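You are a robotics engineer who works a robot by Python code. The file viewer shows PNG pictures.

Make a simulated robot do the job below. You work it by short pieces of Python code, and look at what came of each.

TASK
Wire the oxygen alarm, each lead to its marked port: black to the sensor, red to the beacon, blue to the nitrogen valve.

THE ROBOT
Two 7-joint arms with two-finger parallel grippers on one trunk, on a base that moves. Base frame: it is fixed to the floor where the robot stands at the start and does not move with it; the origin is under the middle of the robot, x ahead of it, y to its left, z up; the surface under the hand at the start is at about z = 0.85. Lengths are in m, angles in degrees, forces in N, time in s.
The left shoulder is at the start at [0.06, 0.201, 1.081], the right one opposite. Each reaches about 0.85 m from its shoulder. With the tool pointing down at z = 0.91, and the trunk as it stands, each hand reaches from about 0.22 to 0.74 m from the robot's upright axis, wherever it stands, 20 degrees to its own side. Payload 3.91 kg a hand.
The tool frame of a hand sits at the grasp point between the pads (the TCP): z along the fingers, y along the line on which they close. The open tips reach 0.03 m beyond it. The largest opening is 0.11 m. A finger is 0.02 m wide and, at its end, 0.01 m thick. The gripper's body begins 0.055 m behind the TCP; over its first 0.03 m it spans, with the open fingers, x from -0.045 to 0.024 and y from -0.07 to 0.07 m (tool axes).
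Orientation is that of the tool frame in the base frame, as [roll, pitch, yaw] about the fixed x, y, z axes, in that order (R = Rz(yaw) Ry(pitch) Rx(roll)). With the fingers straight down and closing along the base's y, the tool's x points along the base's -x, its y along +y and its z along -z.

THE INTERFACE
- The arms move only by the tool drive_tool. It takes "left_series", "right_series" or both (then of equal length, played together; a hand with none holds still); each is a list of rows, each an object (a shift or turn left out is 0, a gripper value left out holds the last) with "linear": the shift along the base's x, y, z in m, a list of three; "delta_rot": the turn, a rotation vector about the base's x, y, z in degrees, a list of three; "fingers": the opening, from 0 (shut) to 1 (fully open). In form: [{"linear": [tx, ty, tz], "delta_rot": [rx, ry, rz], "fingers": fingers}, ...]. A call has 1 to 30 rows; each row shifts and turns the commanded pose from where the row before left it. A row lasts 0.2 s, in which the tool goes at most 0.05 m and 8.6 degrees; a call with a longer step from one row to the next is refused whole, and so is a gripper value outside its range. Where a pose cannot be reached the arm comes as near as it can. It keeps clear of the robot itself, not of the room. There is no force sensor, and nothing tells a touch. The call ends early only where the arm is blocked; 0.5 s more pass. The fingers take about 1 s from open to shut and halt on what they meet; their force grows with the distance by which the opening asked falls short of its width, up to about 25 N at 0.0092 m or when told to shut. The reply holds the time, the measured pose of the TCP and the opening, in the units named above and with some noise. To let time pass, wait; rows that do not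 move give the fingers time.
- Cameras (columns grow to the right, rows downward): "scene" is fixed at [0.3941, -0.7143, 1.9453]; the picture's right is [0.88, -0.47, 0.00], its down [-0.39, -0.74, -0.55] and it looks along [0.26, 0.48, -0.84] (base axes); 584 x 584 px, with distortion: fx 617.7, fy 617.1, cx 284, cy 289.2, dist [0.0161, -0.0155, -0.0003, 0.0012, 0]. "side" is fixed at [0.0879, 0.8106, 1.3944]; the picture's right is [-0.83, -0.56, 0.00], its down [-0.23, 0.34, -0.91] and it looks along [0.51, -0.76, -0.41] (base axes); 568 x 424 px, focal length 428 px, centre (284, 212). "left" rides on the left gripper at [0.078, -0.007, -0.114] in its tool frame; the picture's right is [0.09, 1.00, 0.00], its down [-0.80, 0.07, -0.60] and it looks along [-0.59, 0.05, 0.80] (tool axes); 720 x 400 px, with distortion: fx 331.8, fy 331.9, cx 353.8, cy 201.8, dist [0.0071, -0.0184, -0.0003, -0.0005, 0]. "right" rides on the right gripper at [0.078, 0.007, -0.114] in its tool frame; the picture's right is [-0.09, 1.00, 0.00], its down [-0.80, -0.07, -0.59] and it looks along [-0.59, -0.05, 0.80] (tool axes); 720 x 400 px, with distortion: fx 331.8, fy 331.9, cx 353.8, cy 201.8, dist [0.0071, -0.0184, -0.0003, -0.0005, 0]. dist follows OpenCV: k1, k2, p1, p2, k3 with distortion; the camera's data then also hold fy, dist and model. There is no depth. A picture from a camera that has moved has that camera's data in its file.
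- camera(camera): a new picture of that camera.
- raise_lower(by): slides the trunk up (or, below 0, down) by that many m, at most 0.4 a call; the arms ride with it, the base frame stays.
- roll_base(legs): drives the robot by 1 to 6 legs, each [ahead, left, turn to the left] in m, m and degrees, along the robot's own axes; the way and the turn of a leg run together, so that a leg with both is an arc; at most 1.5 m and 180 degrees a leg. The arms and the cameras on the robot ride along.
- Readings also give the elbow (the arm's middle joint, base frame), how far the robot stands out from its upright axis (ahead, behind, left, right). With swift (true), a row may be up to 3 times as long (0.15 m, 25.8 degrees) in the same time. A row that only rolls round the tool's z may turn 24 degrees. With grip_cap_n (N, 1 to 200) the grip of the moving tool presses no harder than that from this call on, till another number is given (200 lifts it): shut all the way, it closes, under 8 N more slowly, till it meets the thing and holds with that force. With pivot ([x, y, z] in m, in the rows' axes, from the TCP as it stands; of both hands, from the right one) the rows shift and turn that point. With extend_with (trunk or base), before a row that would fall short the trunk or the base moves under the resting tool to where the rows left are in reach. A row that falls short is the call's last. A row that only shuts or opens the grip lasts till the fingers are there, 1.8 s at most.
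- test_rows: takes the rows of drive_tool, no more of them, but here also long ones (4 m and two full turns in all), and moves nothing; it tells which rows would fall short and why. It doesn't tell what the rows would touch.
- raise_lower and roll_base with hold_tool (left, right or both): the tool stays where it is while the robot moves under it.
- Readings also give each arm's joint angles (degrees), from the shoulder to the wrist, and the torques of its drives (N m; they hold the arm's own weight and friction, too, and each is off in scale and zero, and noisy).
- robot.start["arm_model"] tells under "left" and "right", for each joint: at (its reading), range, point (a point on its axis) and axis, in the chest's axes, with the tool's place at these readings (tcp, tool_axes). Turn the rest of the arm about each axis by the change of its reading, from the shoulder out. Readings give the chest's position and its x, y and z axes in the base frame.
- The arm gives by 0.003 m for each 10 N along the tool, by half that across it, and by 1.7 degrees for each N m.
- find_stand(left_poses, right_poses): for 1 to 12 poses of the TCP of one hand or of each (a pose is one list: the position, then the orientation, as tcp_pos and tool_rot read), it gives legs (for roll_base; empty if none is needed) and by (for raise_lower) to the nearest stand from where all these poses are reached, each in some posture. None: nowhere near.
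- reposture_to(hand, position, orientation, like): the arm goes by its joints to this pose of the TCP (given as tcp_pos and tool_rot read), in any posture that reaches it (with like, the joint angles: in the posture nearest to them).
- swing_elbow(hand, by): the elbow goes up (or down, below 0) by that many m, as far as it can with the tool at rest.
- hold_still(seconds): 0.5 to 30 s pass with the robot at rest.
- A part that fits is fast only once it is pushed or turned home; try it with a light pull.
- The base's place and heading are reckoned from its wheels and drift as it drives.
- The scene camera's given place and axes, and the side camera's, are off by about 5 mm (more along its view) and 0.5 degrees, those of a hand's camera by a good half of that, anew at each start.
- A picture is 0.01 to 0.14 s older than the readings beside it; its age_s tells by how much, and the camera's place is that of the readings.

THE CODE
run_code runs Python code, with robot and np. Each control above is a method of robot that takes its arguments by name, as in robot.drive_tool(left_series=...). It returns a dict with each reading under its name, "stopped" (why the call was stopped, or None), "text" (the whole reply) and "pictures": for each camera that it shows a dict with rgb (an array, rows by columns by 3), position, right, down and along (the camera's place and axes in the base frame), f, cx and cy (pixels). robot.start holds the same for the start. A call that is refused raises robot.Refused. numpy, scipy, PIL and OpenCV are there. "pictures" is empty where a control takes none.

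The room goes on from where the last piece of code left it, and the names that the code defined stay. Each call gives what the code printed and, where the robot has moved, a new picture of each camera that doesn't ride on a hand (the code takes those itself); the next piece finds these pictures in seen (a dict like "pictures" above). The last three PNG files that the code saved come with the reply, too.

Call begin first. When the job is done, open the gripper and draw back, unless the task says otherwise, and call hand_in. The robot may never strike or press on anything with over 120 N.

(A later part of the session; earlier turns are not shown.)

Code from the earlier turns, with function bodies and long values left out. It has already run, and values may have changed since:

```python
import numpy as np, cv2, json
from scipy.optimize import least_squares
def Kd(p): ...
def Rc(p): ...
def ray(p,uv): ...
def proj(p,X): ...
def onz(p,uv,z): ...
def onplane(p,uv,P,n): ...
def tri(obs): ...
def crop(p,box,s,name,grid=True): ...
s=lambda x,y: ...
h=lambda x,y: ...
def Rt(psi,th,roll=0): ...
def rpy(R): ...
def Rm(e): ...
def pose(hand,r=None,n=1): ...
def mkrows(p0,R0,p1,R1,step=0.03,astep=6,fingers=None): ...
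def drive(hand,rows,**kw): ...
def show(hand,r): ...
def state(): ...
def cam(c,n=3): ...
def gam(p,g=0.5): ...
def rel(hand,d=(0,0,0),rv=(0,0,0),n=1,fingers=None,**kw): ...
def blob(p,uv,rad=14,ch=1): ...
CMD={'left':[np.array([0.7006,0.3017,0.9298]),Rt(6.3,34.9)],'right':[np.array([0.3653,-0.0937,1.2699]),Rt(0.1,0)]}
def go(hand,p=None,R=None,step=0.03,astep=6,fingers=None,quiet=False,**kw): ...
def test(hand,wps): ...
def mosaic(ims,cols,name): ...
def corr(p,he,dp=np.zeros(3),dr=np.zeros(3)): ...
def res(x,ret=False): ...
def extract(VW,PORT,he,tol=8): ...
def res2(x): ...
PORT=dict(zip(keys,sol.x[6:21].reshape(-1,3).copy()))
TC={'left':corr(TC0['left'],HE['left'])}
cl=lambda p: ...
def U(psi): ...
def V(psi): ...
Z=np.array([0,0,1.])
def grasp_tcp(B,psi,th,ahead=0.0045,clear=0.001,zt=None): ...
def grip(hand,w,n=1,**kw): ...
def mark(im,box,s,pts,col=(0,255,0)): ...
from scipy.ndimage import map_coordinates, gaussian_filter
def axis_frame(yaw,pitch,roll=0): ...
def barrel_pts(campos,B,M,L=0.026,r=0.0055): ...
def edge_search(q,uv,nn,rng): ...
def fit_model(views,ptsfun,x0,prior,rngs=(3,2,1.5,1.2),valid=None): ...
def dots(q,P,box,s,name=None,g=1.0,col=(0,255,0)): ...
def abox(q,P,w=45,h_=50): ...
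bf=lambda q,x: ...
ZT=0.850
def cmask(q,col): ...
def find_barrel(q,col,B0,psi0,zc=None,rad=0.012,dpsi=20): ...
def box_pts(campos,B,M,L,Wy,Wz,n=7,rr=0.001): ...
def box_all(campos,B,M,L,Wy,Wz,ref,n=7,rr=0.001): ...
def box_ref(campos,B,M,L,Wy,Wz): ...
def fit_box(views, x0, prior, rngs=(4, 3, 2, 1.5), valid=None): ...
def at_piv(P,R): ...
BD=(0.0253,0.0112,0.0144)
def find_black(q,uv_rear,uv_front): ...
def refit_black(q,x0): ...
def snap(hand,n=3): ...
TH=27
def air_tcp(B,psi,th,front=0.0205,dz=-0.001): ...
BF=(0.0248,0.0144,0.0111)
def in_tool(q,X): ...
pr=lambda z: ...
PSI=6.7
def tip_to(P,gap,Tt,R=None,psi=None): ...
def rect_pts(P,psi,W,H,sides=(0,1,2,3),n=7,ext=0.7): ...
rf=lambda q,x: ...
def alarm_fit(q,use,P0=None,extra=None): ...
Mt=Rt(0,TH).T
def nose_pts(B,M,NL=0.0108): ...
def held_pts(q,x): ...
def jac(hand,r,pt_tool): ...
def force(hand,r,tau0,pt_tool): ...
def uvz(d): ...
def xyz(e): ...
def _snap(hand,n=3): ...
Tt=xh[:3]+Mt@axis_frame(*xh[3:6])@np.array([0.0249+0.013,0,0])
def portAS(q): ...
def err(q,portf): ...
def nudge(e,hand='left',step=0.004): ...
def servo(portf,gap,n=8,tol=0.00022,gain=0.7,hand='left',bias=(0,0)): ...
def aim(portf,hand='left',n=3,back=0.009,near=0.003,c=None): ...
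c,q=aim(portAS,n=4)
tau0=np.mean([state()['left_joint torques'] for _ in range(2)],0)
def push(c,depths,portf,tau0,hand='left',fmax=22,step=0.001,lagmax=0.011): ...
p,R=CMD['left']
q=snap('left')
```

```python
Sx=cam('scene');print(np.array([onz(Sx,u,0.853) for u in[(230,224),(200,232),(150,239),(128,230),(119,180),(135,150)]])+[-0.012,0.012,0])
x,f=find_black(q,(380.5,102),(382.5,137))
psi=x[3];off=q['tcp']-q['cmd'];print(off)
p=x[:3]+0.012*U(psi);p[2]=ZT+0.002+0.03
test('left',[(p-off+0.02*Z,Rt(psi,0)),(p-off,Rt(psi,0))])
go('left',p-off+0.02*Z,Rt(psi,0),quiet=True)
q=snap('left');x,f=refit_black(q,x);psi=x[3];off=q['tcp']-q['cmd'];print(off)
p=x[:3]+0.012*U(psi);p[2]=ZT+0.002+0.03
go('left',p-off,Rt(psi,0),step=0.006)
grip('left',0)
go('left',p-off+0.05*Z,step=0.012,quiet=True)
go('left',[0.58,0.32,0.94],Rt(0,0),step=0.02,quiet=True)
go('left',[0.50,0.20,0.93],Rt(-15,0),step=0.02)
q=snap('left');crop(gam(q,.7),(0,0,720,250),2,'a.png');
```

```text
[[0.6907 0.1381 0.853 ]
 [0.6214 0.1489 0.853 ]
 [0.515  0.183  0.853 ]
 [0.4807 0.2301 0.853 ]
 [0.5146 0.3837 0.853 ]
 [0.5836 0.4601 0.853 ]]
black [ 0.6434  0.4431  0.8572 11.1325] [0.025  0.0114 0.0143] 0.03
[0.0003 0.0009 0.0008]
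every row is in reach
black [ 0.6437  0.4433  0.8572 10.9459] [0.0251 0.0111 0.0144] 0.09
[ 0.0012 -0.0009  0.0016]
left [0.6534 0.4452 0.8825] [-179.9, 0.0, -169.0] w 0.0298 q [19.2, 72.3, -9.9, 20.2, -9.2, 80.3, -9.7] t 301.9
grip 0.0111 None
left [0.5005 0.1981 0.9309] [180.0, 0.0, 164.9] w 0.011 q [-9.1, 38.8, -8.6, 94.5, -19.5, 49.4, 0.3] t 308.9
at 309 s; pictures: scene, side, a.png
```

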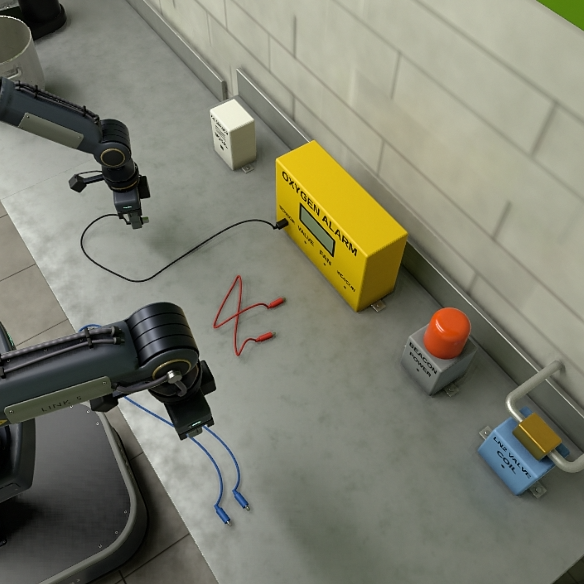

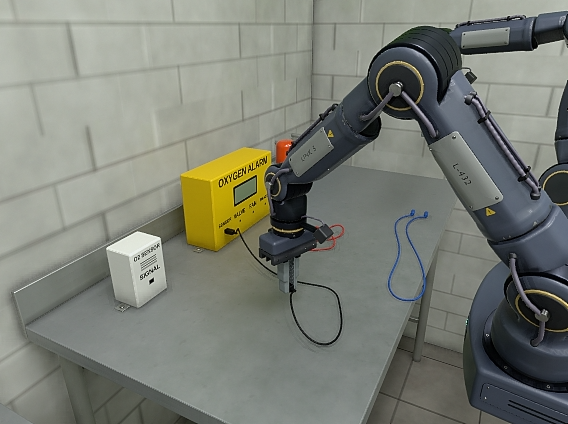

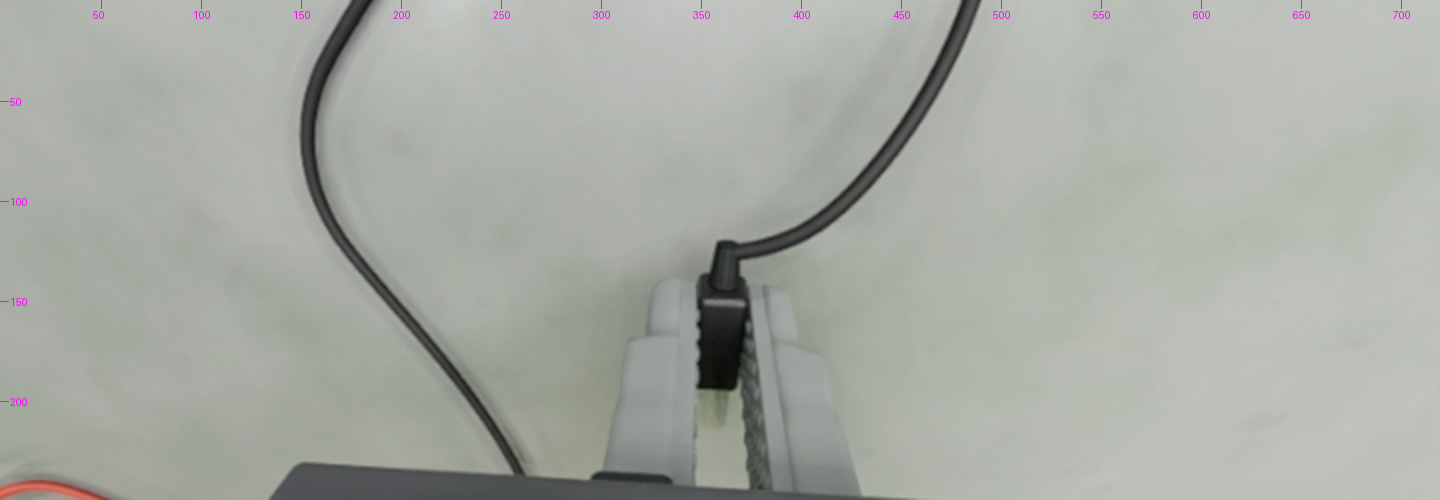

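```python
go('left',[0.515,0.185,0.90],Rt(-12,0),step=0.01,quiet=True)
r=go('left',[0.515,0.185,0.8805],step=0.005)
grip('left',0.03)
go('left',[0.515,0.185,0.93],step=0.015,quiet=True)
q=snap('left');crop(gam(q,.7),(260,20,480,200),5,'a.png')
go('left',[0.55,0.42,1.05],Rt(0,15),quiet=True)
```

```text
left [0.5146 0.1829 0.8821] [-180.0, -0.1, 168.2] w 0.011 q [-9.0, 46.9, -9.5, 91.5, -18.9, 44.4, 4.5] t 311.7
grip 0.03 None
at 316 s; pictures: scene, side, a.png
```

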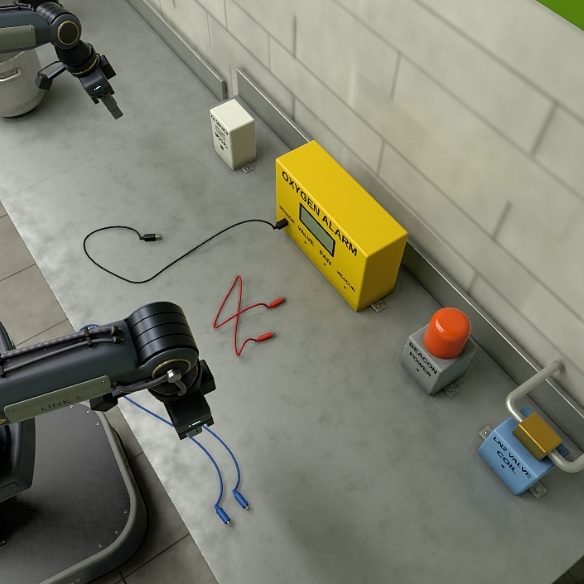

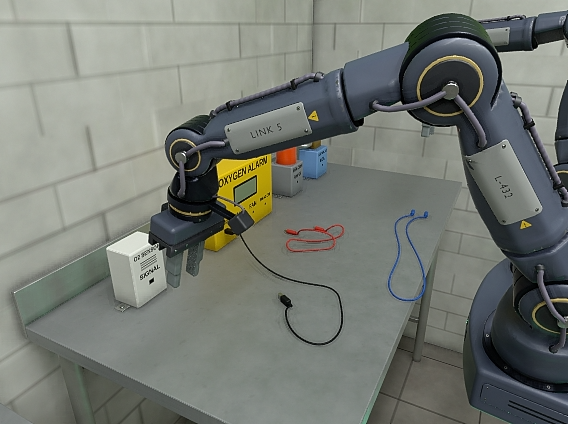

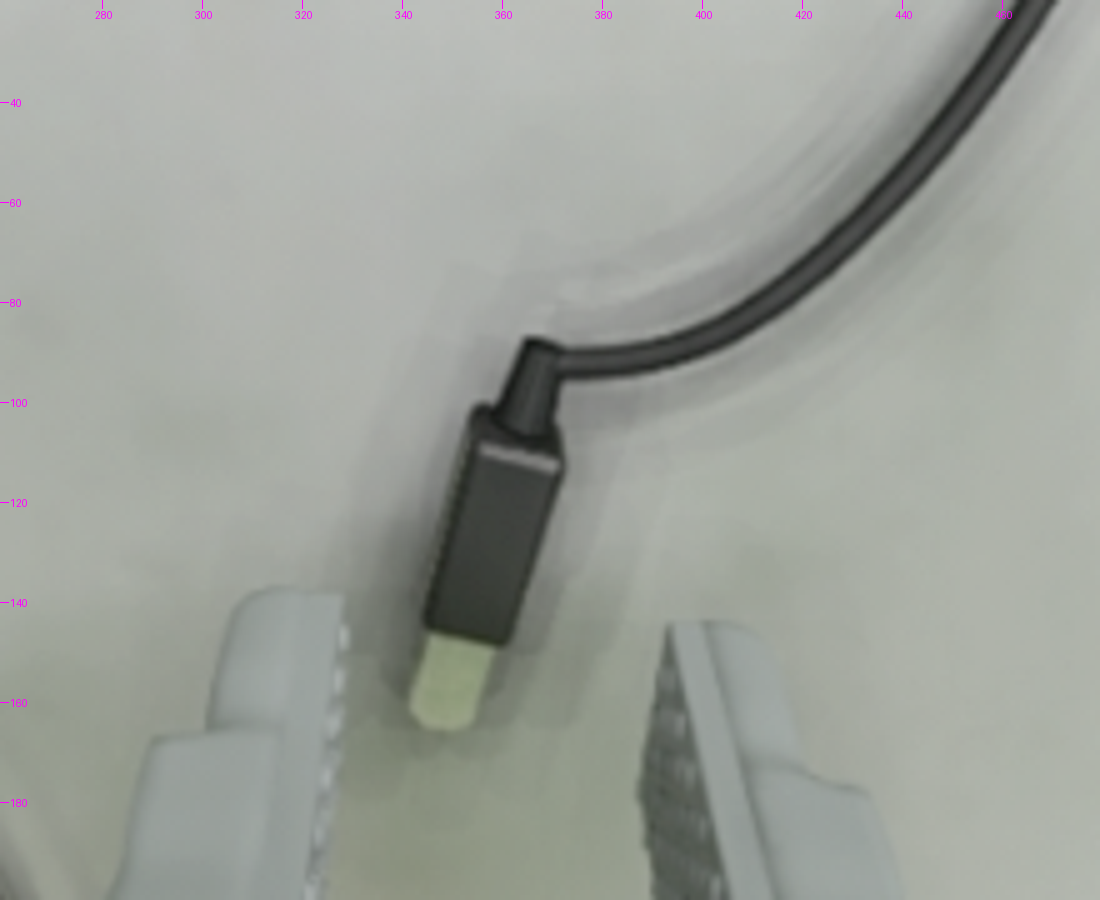

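```python
xB,f=find_black(q,(363.5,110.5),(352.5,147.5))
psi=xB[3];pn=xB[:3]+(BD[0]+0.012)*U(psi)
go('right',[0.50,-0.10,1.05],Rt(-10,0),quiet=True,fingers=0.25)
test('right',[(np.r_[pn[:2],0.93],Rt(psi,0)),(np.r_[pn[:2],0.881],Rt(psi,0))])
go('right',np.r_[pn[:2],0.96],Rt(psi,0),quiet=True)
go('right',np.r_[pn[:2],0.915],Rt(psi,0),step=0.015)
qr=snap('right');x,f=refit_black(qr,xB);off=qr['tcp']-qr['cmd'];print(off)
psi=x[3];p=x[:3]+(x[6]+0.0115)*U(psi);p[2]=ZT+0.002+0.03
go('right',p-off+0.012*Z,Rt(psi,0),step=0.01)
qr=snap('right');x,f=refit_black(qr,x);off=qr['tcp']-qr['cmd'];print(off)
psi=x[3];p=x[:3]+(x[6]+0.0115)*U(psi);p[2]=ZT+0.002+0.03
r=go('right',p-off,Rt(psi,0),step=0.005);print(r['right_joint torques'])
q0=snap('right');xx,f=refit_black(q0,x);print(in_tool(q0,xx[:3]))
dots(q0,f(q0,xx)[0],(280,40,420,190),6,'a.png',0.7);
```

```text
black [  0.5053   0.1878   0.8572 -21.3873] [0.0251 0.0113 0.0143] 0.11
every row is in reach
right [0.5391 0.1745 0.9158] [-179.9, -0.1, 158.7] w 0.0279 q [-31.4, 79.5, 17.9, 41.6, -34.7, 75.8, 71.4] t 323.3
black [  0.506    0.1879   0.8572 -22.5073] [0.0245 0.0111 0.0144] 0.08
[0.     0.0002 0.0002]
right [0.5392 0.1746 0.8922] [-179.7, -0.2, 157.5] w 0.0279 q [-31.0, 81.6, 17.1, 41.3, -34.6, 74.0, 72.5] t 324.6
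black [  0.5047   0.1868   0.8572 -22.3342] [0.0244 0.011  0.0144] 0.06
[ 0.0003 -0.0001 -0.0011]
right [0.5385 0.1726 0.8816] [-179.7, -0.2, 157.5] w 0.0279 q [-30.1, 82.3, 18.5, 42.4, -36.6, 72.8, 73.4] t 326.1
[-8.89, -19.7, 3.18, -3.43, -0.11, -0.09, -0.01]
black [  0.5055   0.1863   0.8572 -22.0798] [0.0243 0.0109 0.0145] 0.02
[0.0362 0.0004 0.0239]
at 327 s; pictures: scene, side, a.png
```

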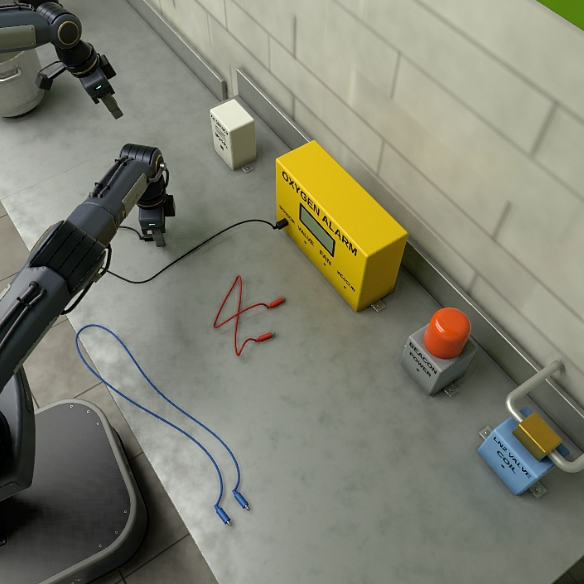

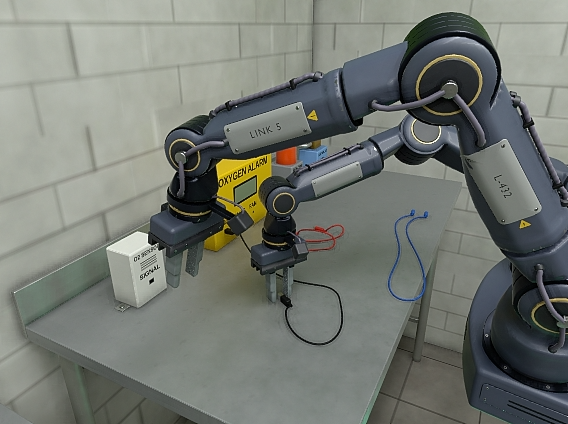

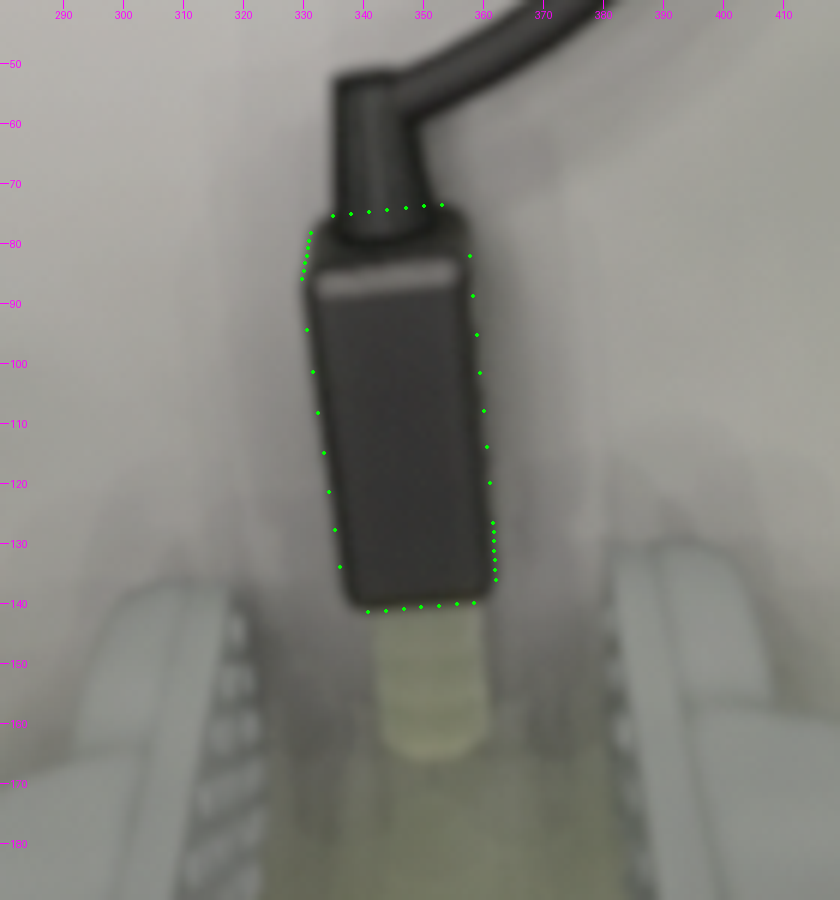

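```python
Bt_r=in_tool(q0,xx[:3]);Bt_r[1]=0
grip('right',0)
go('right',CMD['right'][0]+0.04*Z,step=0.01,quiet=True)
ws=[([0.55,0.16,0.98],Rt(0,0)),([0.56,0.15,1.0],Rt(0,0,45)),([0.57,0.14,0.99],Rt(0,0,90))]
test('right',ws)
for w in ws:
    r=go('right',*w,astep=5);print(r['right_elbow'])
q3=snap('right')
Bw=q3['tcp']+q3['R']@Bt_r;print(Bw)
p,R=air_tcp(Bw,0,TH)
test('left',[(p-0.06*R[:,2]+[0,0.05,0.02],R),(p-0.035*R[:,2],R),(p,R)])
go('left',p-0.06*R[:,2]+[0,0.05,0.02],R,fingers=0.32,quiet=True)
go('left',p-0.035*R[:,2],R,step=0.015)
ql=snap('left');qr=snap('right')
x,e,f=fit_box([ql],np.r_[Bw,0,0,0,BF],pr(Bw[2]),rngs=(6,4,2,1.5));print(x,e,ql['tcp']-ql['cmd'])
dots(ql,f(ql,x)[0],(280,60,440,220),6,'a.png',0.7);crop(gam(qr,.7),(260,0,560,250),4,'b.png');
```

```text
grip 0.0071 None
every row is in reach
right [0.5503 0.1602 0.9815] [179.9, 0.0, -180.0] w 0.0071 q [-30.7, 75.1, 21.9, 38.4, -36.8, 83.7, 48.4] t 330.2
[0.3418, -0.0736, 1.2219]
right [0.5621 0.1498 0.9992] [134.8, -0.3, 179.8] w 0.0071 q [-1.8, 67.1, 44.0, 66.8, -22.7, 46.2, 34.0] t 332.8
[0.3713, -0.2356, 1.2099]
right [0.5699 0.1404 0.9895] [90.2, -0.4, 179.8] w 0.0071 q [22.5, 97.1, 74.5, 70.0, -12.8, 39.1, -2.1] t 335.2
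[0.3686, -0.3079, 1.0004]
[0.5331 0.1638 0.9897]
every row is in reach
left [0.5153 0.1637 1.0429] [-180.0, 26.9, -179.5] w 0.0349 q [-23.4, 21.9, -12.3, 106.6, -36.4, 33.6, 35.9] t 339.1
[ 0.5332  0.1662  0.9895 -0.309   0.2993  0.0024  0.0249  0.0142  0.0111] 0.10387938445930132 [0.0003 0.0007 0.0011]
at 340 s; pictures: scene, side, a.png, b.png
```

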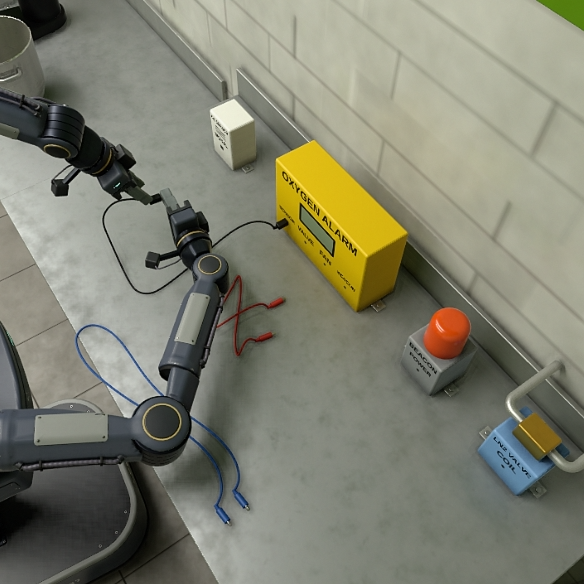

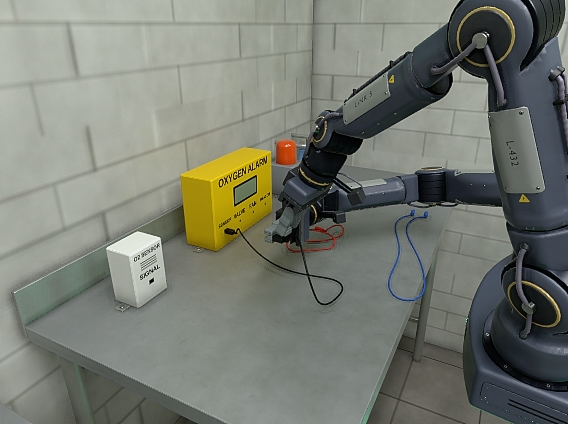

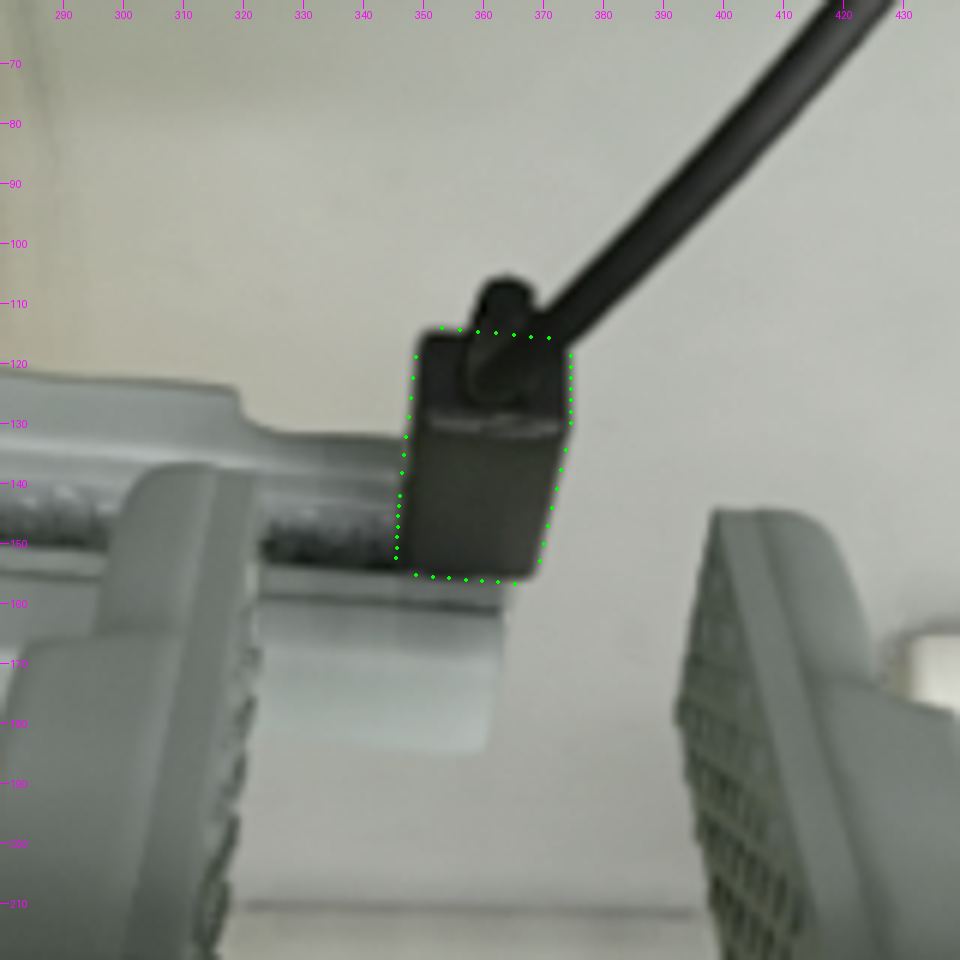

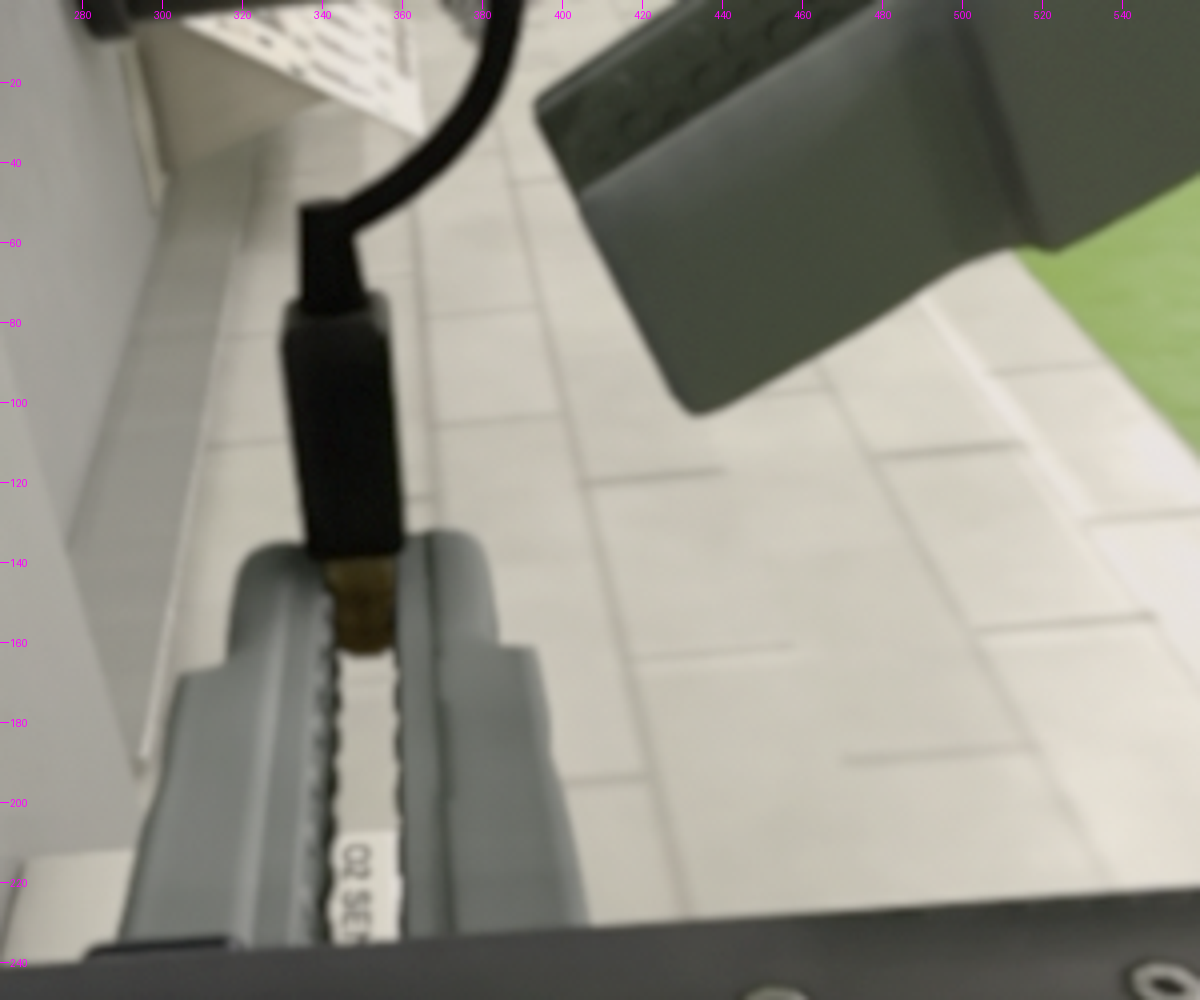

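```python
off=ql['tcp']-ql['cmd']
p,R=air_tcp(x[:3],0.0,TH)
go('left',p-off-0.010*R[:,2],R,step=0.008,quiet=True)
go('left',p-off,R,step=0.005)
for i in range(3):
    ql0=snap('left');x,e,f=fit_box([ql0],x,pr(x[2]),rngs=(5,3,2,1.5))
    d=air_tcp(x[:3],0.0,TH)[0]-ql0['tcp'];print(x,e,d*1000)
    if abs(d[1])<0.0008 and abs(d[0])<0.0015 and abs(d[2])<0.002:break
    if i<2:go('left',CMD['left'][0]+0.6*d,quiet=True)
assert np.abs(d).max()<0.0025
grip('left',0)
ql1=snap('left')
grip('right',0.03)
pR,RR=CMD['right']
r=go('right',pR-0.05*RR[:,2]+0.004*U(0),step=0.01);print(r['right_elbow'])
ql2=snap('left');qr2=snap('right')
mosaic([crop(gam(q,.7),(315,120,405,220),6,None) for q in(ql0,ql1,ql2)],3,'a.png')
crop(gam(qr2,.7),(290,0,430,150),7,'b.png');
Bt=in_tool(ql0,x[:3]);print(Bt);Bt[1]=0
```

```text
left [0.5301 0.1645 1.01  ] [-180.0, 26.9, -179.5] w 0.0349 q [-21.8, 27.3, -13.5, 105.6, -37.4, 28.4, 36.8] t 342.1
[ 0.5323  0.1664  0.9887 -0.2658  0.1295 -0.0055  0.0249  0.0143  0.0111] 0.10372842353947993 [-0.0585  1.3881  0.1054]
[ 0.5338  0.1652  0.9885  0.3203  0.2203 -0.0732  0.0249  0.0143  0.0111] 0.12813611939057074 [ 0.3441  0.8164 -0.6503]
[ 0.5324  0.1656  0.9881 -0.2997  0.2563  0.0297  0.0249  0.0143  0.0111] 0.1198821505162526 [0.1319 1.0777 0.5394]
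grip 0.0138 None
grip 0.0301 None
right [0.5738 0.0907 0.9898] [90.0, -0.3, 179.9] w 0.0301 q [28.3, 95.3, 75.3, 72.2, -13.5, 43.2, -1.6] t 348.9
[0.3533, -0.3403, 0.9973]
[0.0074 0.001  0.0194]
at 350 s; pictures: scene, side, a.png, b.png
```

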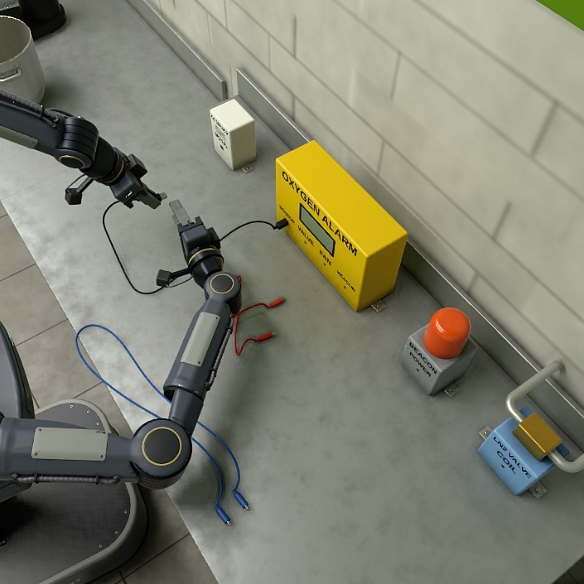

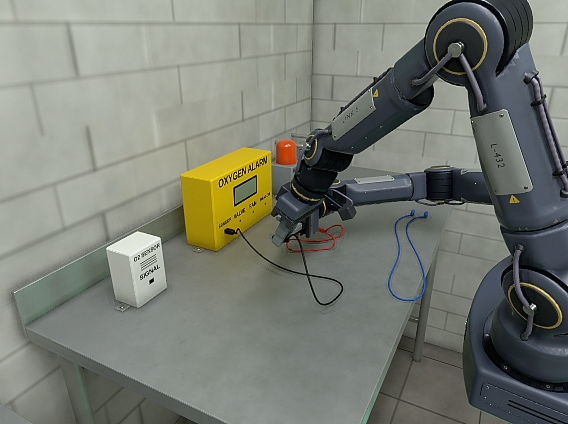

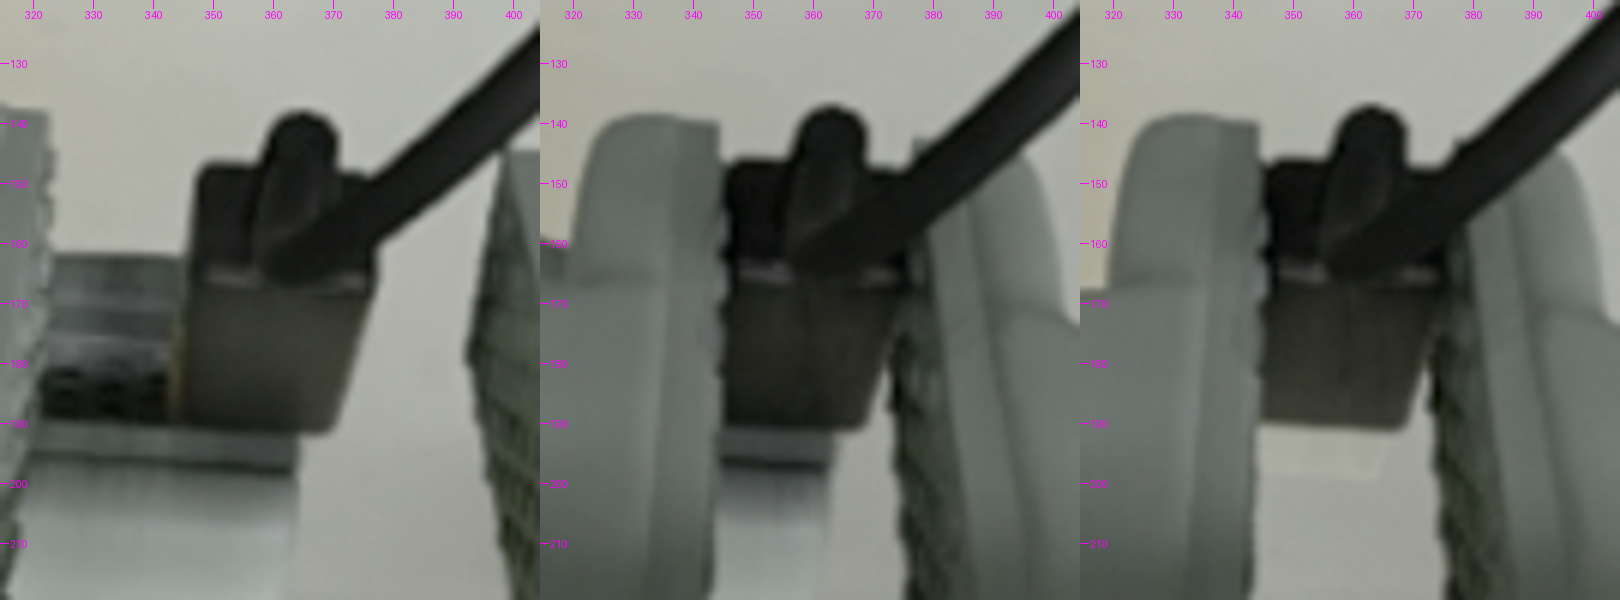

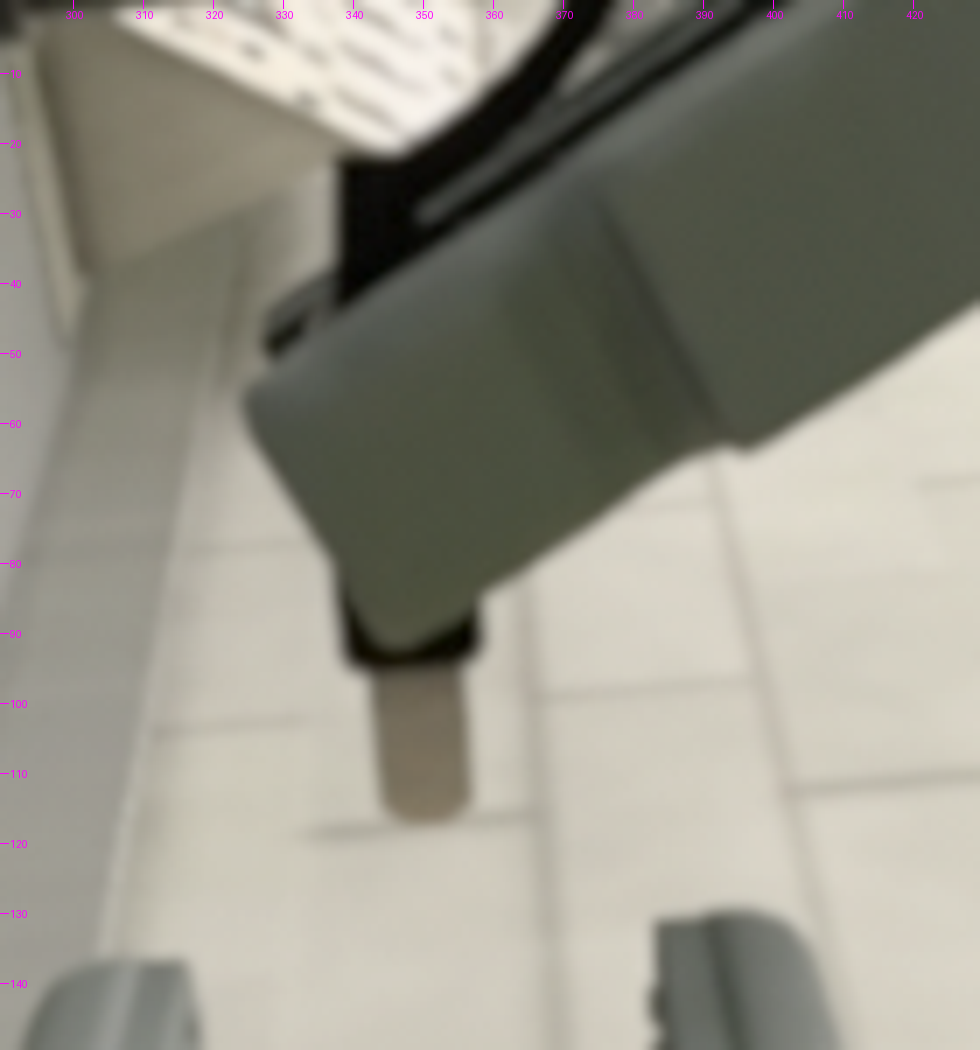

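```python
r=go('right',[0.54,-0.08,1.07],Rt(0,0,55),quiet=True);print(r['right_elbow'])
r=go('right',[0.42,-0.36,1.15],Rt(0,0),quiet=True);print(r['right_elbow'])
Tt=Bt+Mt@np.array([0.0249+0.013,0,0])
w=[tip_to(PORT['S']+0.04*Z,0.07,Tt),tip_to(PORT['S'],0.03,Tt),tip_to(PORT['S'],-0.02,Tt)]
test('left',w)
go('left',*w[0],step=0.02);go('left',*tip_to(PORT['S']-0.003*Z-0.0012*V(PSI),0.02,Tt),step=0.01)
qS=snap('left',5);crop(qS,(250,100,470,250),6,'a.png');print(proj(qS,PORT['S']),qS['tcp']-qS['cmd'])
```

```text
[0.28, -0.4252, 1.2075]
[0.106, -0.3873, 1.3581]
every row is in reach
left [0.6554 0.3137 0.9572] [-179.8, 27.1, -173.2] w 0.0137 q [6.2, 43.6, -4.1, 75.7, -26.0, 32.1, 12.1] t 357.3
left [0.7049 0.3187 0.9124] [-179.8, 27.1, -173.3] w 0.0137 q [8.7, 55.8, -2.5, 60.7, -24.7, 34.4, 9.1] t 359.2
[355.6103 212.9734] [ 0.0005 -0.0014  0.0006]
at 360 s; pictures: scene, side, a.png
```

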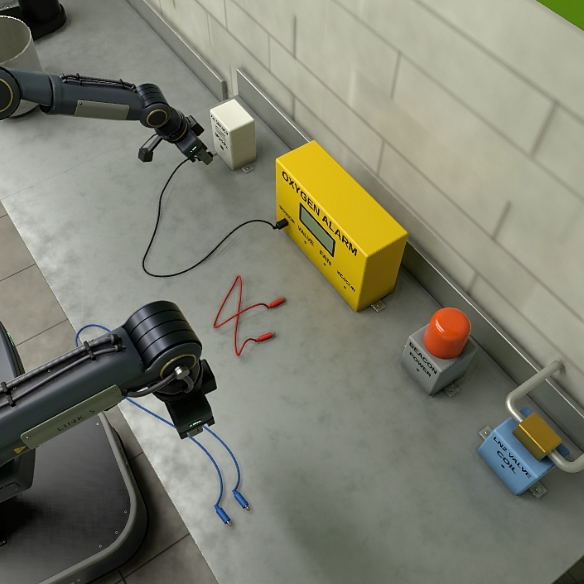

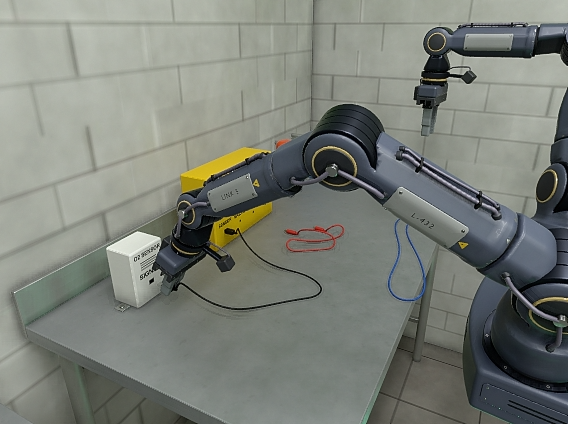

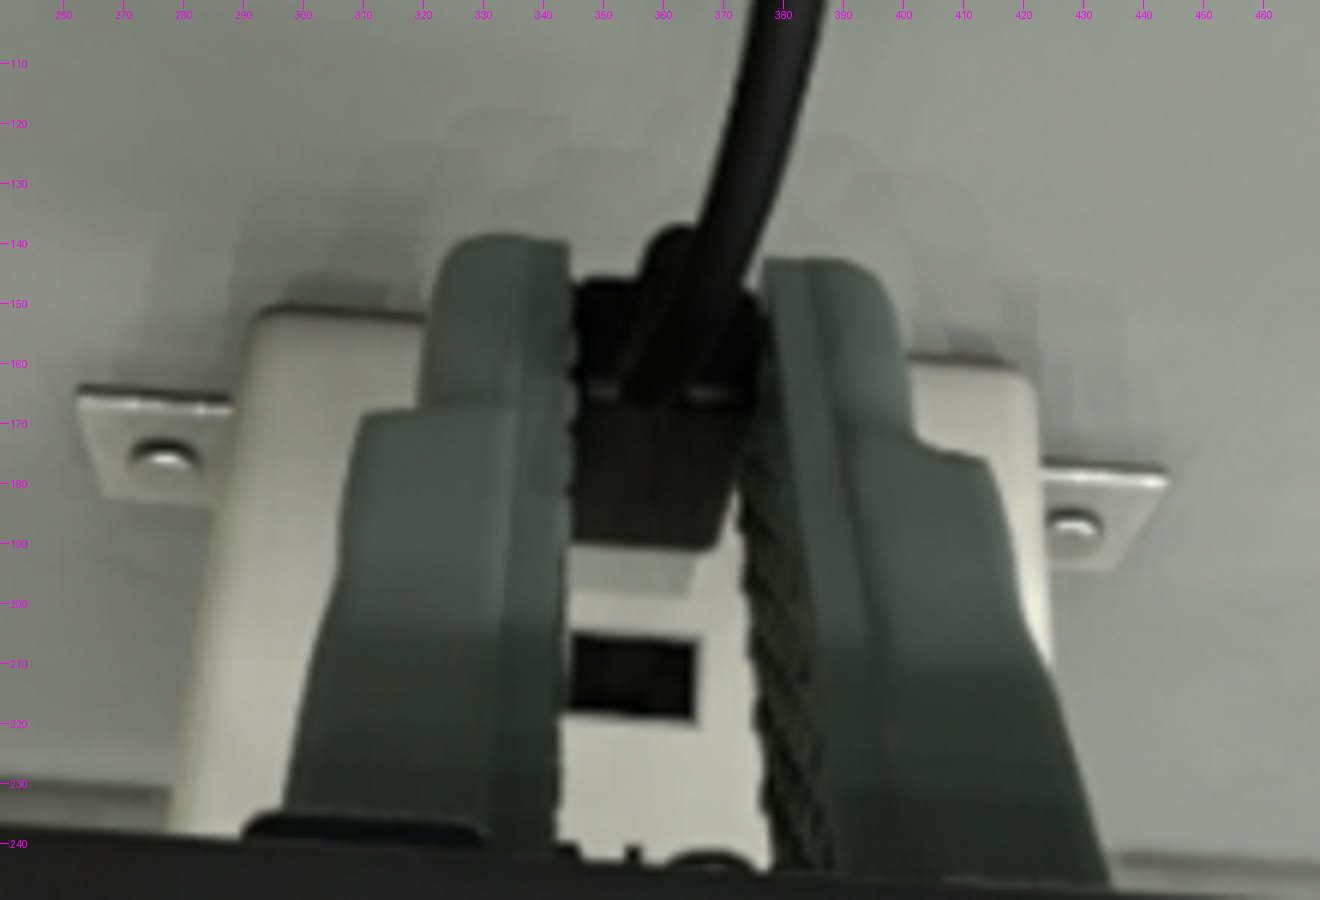

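```python
def track_patch(ref,q,X,nrm,t,hw=(11,8),rng=5):
    """X: point in ref's world; t: current guess of world shift. returns pixel of X in q and score"""
    e=proj(q,X+t);u0,v0=int(round(e[0])),int(round(e[1]))
    gu,gv=np.meshgrid(np.arange(-hw[0],hw[0]+1),np.arange(-hw[1],hw[1]+1));pix=np.c_[(e[0]+gu).ravel(),(e[1]+gv).ravel()]
    K,d=Kd(q);nn=cv2.undistortPoints(pix[:,None].astype(float),K,d)[:,0];dirs=np.c_[nn,np.ones(len(nn))]@Rc(q).T
    s_=np.dot(X+t-q['position'],nrm)/(dirs@nrm);W=q['position']+dirs*s_[:,None]-t;uv=proj(ref,W)
    def hp(p):
        if '_hp' not in p:
            g=np.log(p['rgb'].astype(float).mean(2)+8);p['_hp']=gaussian_filter(g,0.6)-gaussian_filter(g,2.5)
        return p['_hp']
    T=map_coordinates(hp(ref),[uv[:,1],uv[:,0]],order=3,mode='nearest');T=T-T.mean();T/=np.linalg.norm(T)
    x0,y0=max(u0-30,0),max(v0-30,0);I=hp(q)[y0:v0+31,x0:u0+31]
    def sc(o,order=1):
        a=map_coordinates(I,[pix[:,1]+o[1]-y0,pix[:,0]+o[0]-x0],order=order,mode='nearest');a=a-a.mean();return a@T/(np.linalg.norm(a)+1e-9)
    g=np.arange(-rng,rng+.1,1.);b=max(((sc((a,c_)),a,c_) for a in g for c_ in g))
    from scipy.optimize import minimize
    o=minimize(lambda o:-sc(o,3),b[1:],method='Nelder-Mead',options=dict(xatol=0.01,fatol=1e-5,initial_simplex=np.array(b[1:])+[[0,0],[.4,0],[0,.4]]))
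    return e+o.x,-o.fun
def make_tracker(ref,P,feats,verbose=True):
    def portf(q):
        t=np.zeros(3)
        for rng in(5,1):
            ob=[track_patch(ref,q,X,nrm,t,hw,rng) for X,nrm,hw in feats]
            ok=[(f_[0],o[0]) for f_,o in zip(feats,ob) if o[1]>0.6]
            so=least_squares(lambda t:np.r_[np.concatenate([(proj(q,X+t)-u)/0.15 for X,u in ok]+[[]]),t/0.0015],t,x_scale=0.001,loss='soft_l1');t=so.x
        if verbose:print('   [trk',[round(o[1],2) for o in ob],(t*1000).round(1),round(np.abs(so.fun[:-3]).max()*.15,2),']',end='')
        return P+t
    return portf
nudge([0,-0.0015,0]);qS=snap('left',5)
xp,e=fit_model([qS],rf,np.r_[onplane(qS,blob(qS,proj(qS,PORT['S']),11)[:2],PORT['S'],U(PSI)),0.0128,0.0089],[(PORT['S'][0],1e-5),None,None,(0.0128,.002),(0.0089,.002)],rngs=(2.5,1.5,1));print(xp*1000,e)
qt=dict(TC['left'],rgb=qS['rgb'])
xh,e=fit_model([qt],held_pts,np.r_[Bt,0,0,0,0.0112],[(Bt[0],.001),(0,.001),(Bt[2],.001),(0,.5),(0,.5),(0,.5),(0.0112,.0003)],rngs=(2.5,1.5,1));print(xh,e)
Tt=xh[:3]+Mt@axis_frame(*xh[3:6])@np.array([0.0249+0.013,0,0])
a=dots(qt,held_pts(qt,xh)[0],(330,130,390,225),10,None,0.6);b=dots(qS,rf(qS,xp)[0],(330,130,390,225),10,None,0.6);mosaic([a,b],2,'a.png')
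crop(qS,(250,140,470,210),6,'b.png');
```

```text
[764.197  328.146  894.3707  13.1788   8.974 ] 0.08244549375184405
[ 0.0075  0.0002  0.0196 -0.3447 -0.2992 -0.0557  0.0111] 0.021306166720480975
at 361 s; pictures: scene, side, a.png, b.png
```

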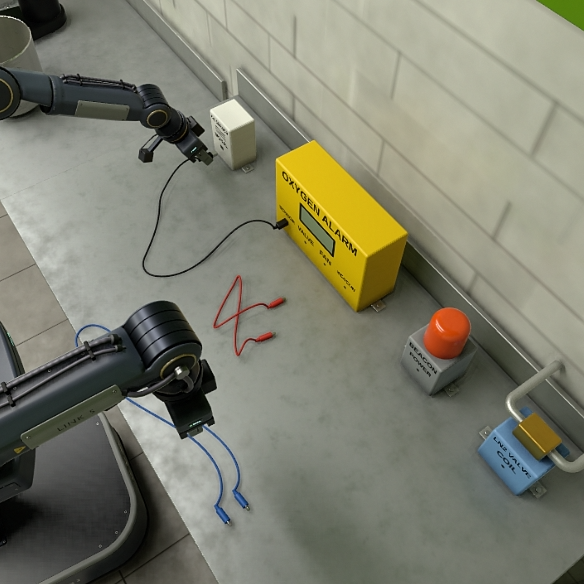

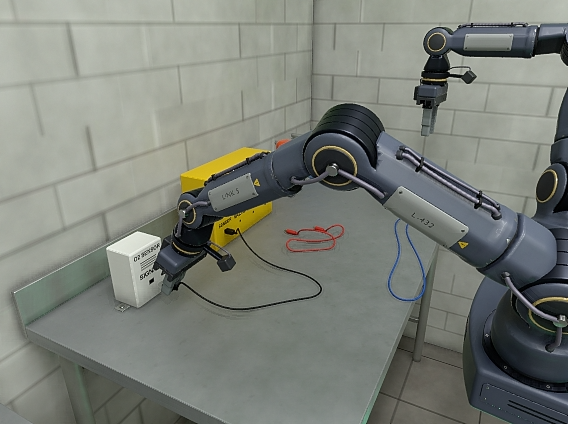

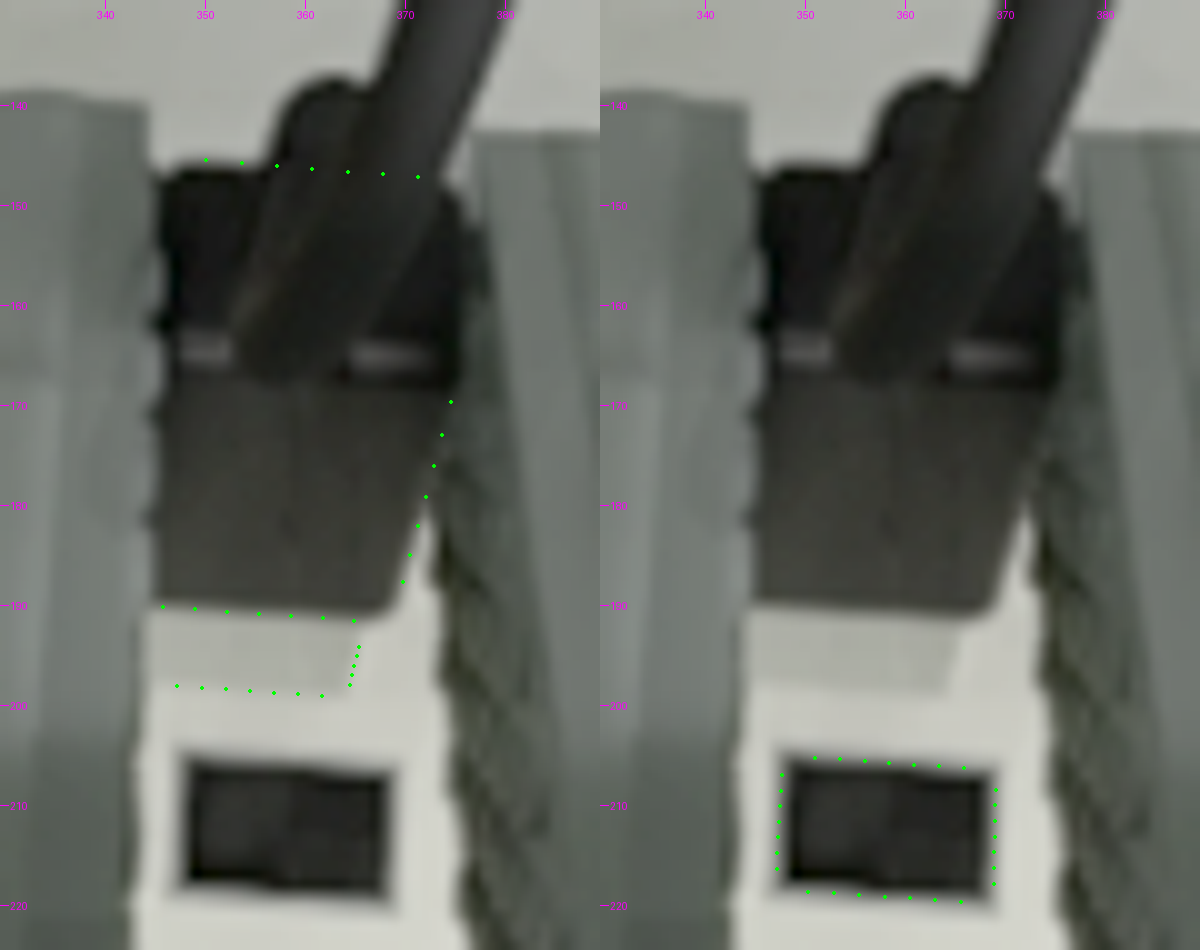

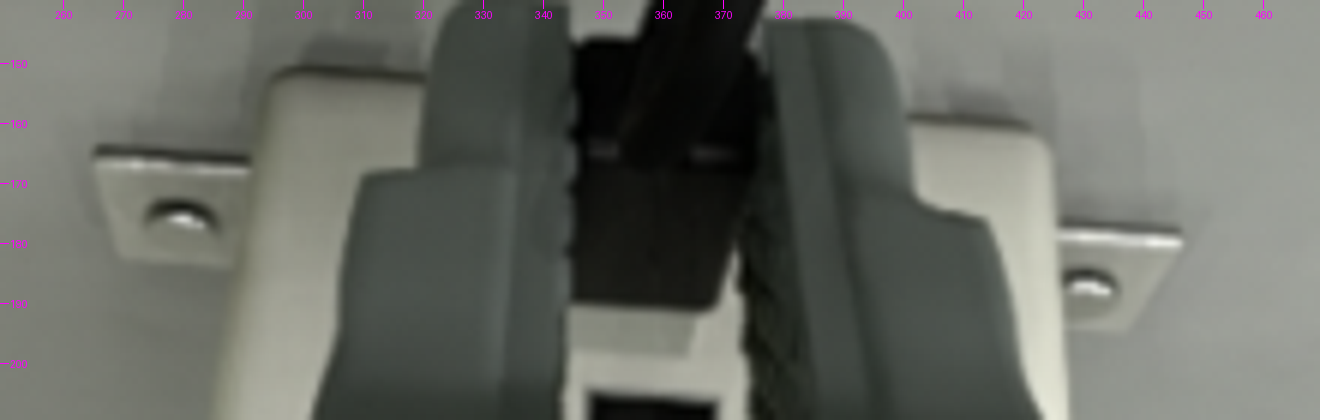

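```python
PS=xp[:3].copy()
feats=[(onz(qS,(270,168),0.852),Z,(9,9)),(onz(qS,(442,181),0.852),Z,(8,8)),(onplane(qS,(301,153),PS,U(PSI)),U(PSI),(9,6)),(onplane(qS,(418,161),PS,U(PSI)),U(PSI),(8,6))]
portS=make_tracker(qS,PS,feats)
c,q=aim(portS,n=4)
c=c-[0,0.00015,-0.00015]
a=crop(gam(q,.7),(330,160,390,225),10,None)
tau0=np.mean([state()['left_joint torques'] for _ in range(2)],0)
q=push(c,[0.001,0.003,0.005],portS,tau0,lagmax=0.0025)
mosaic([a,crop(gam(q,.7),(330,160,390,225),10,None)],2,'a.png')
```

```text
[trk [np.float64(1.0), np.float64(1.0), np.float64(1.0), np.float64(1.0)] [-0. -0.  0.] 0.04 ]   [trk [np.float64(0.94), np.float64(0.94), np.float64(0.98), np.float64(0.99)] [-1.  -0.8 -0.5] 0.41 ]  e [ 2.84  0.32 -0.03] [755.8  238.74 914.64]
   [trk [np.float64(0.94), np.float64(0.96), np.float64(0.96), np.float64(0.99)] [-1.   0.1 -0.3] 0.33 ]  e [ 3.43  0.88 -0.09] [756.23 239.61 914.55]
   [trk [np.float64(0.95), np.float64(0.96), np.float64(0.98), np.float64(0.99)] [ 0.7  0.5 -0.4] 0.38 ]  e [ 1.79 -0.58 -0.81] [754.81 238.6  913.79]
   [trk [np.float64(0.95), np.float64(0.97), np.float64(0.98), np.float64(0.98)] [-0.1  0.  -1.1] 0.3 ]  e [ 2.61 -1.24 -1.51] [755.22 237.75 912.82]
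   [trk [np.float64(0.95), np.float64(0.95), np.float64(0.95), np.float64(0.98)] [-1.   0.7  0.2] 0.69 ]cmd 1.0 depth 0.60 lat [ 0.36 -0.61] F [ 0.1 -0.  -0.2] rot [-0.2 -0.1 -0.1]
   [trk [np.float64(0.94), np.float64(0.94), np.float64(0.95), np.float64(0.98)] [-0.4  0.3 -0.3] 0.74 ]cmd 3.0 depth 2.22 lat [ 0.43 -0.1 ] F [ 1.2 -0.6  0.8] rot [-0.2 -0.1 -0. ]
   [trk [np.float64(0.92), np.float64(0.95), np.float64(0.94), np.float64(0.98)] [-1.2  0.1  0.1] 0.82 ]cmd 5.0 depth 3.69 lat [ 0.14 -0.08] F [ 3.6  0.2 -0.2] rot [-0.3  0.1 -0.2]
at 376 s; pictures: scene, side, a.png
```

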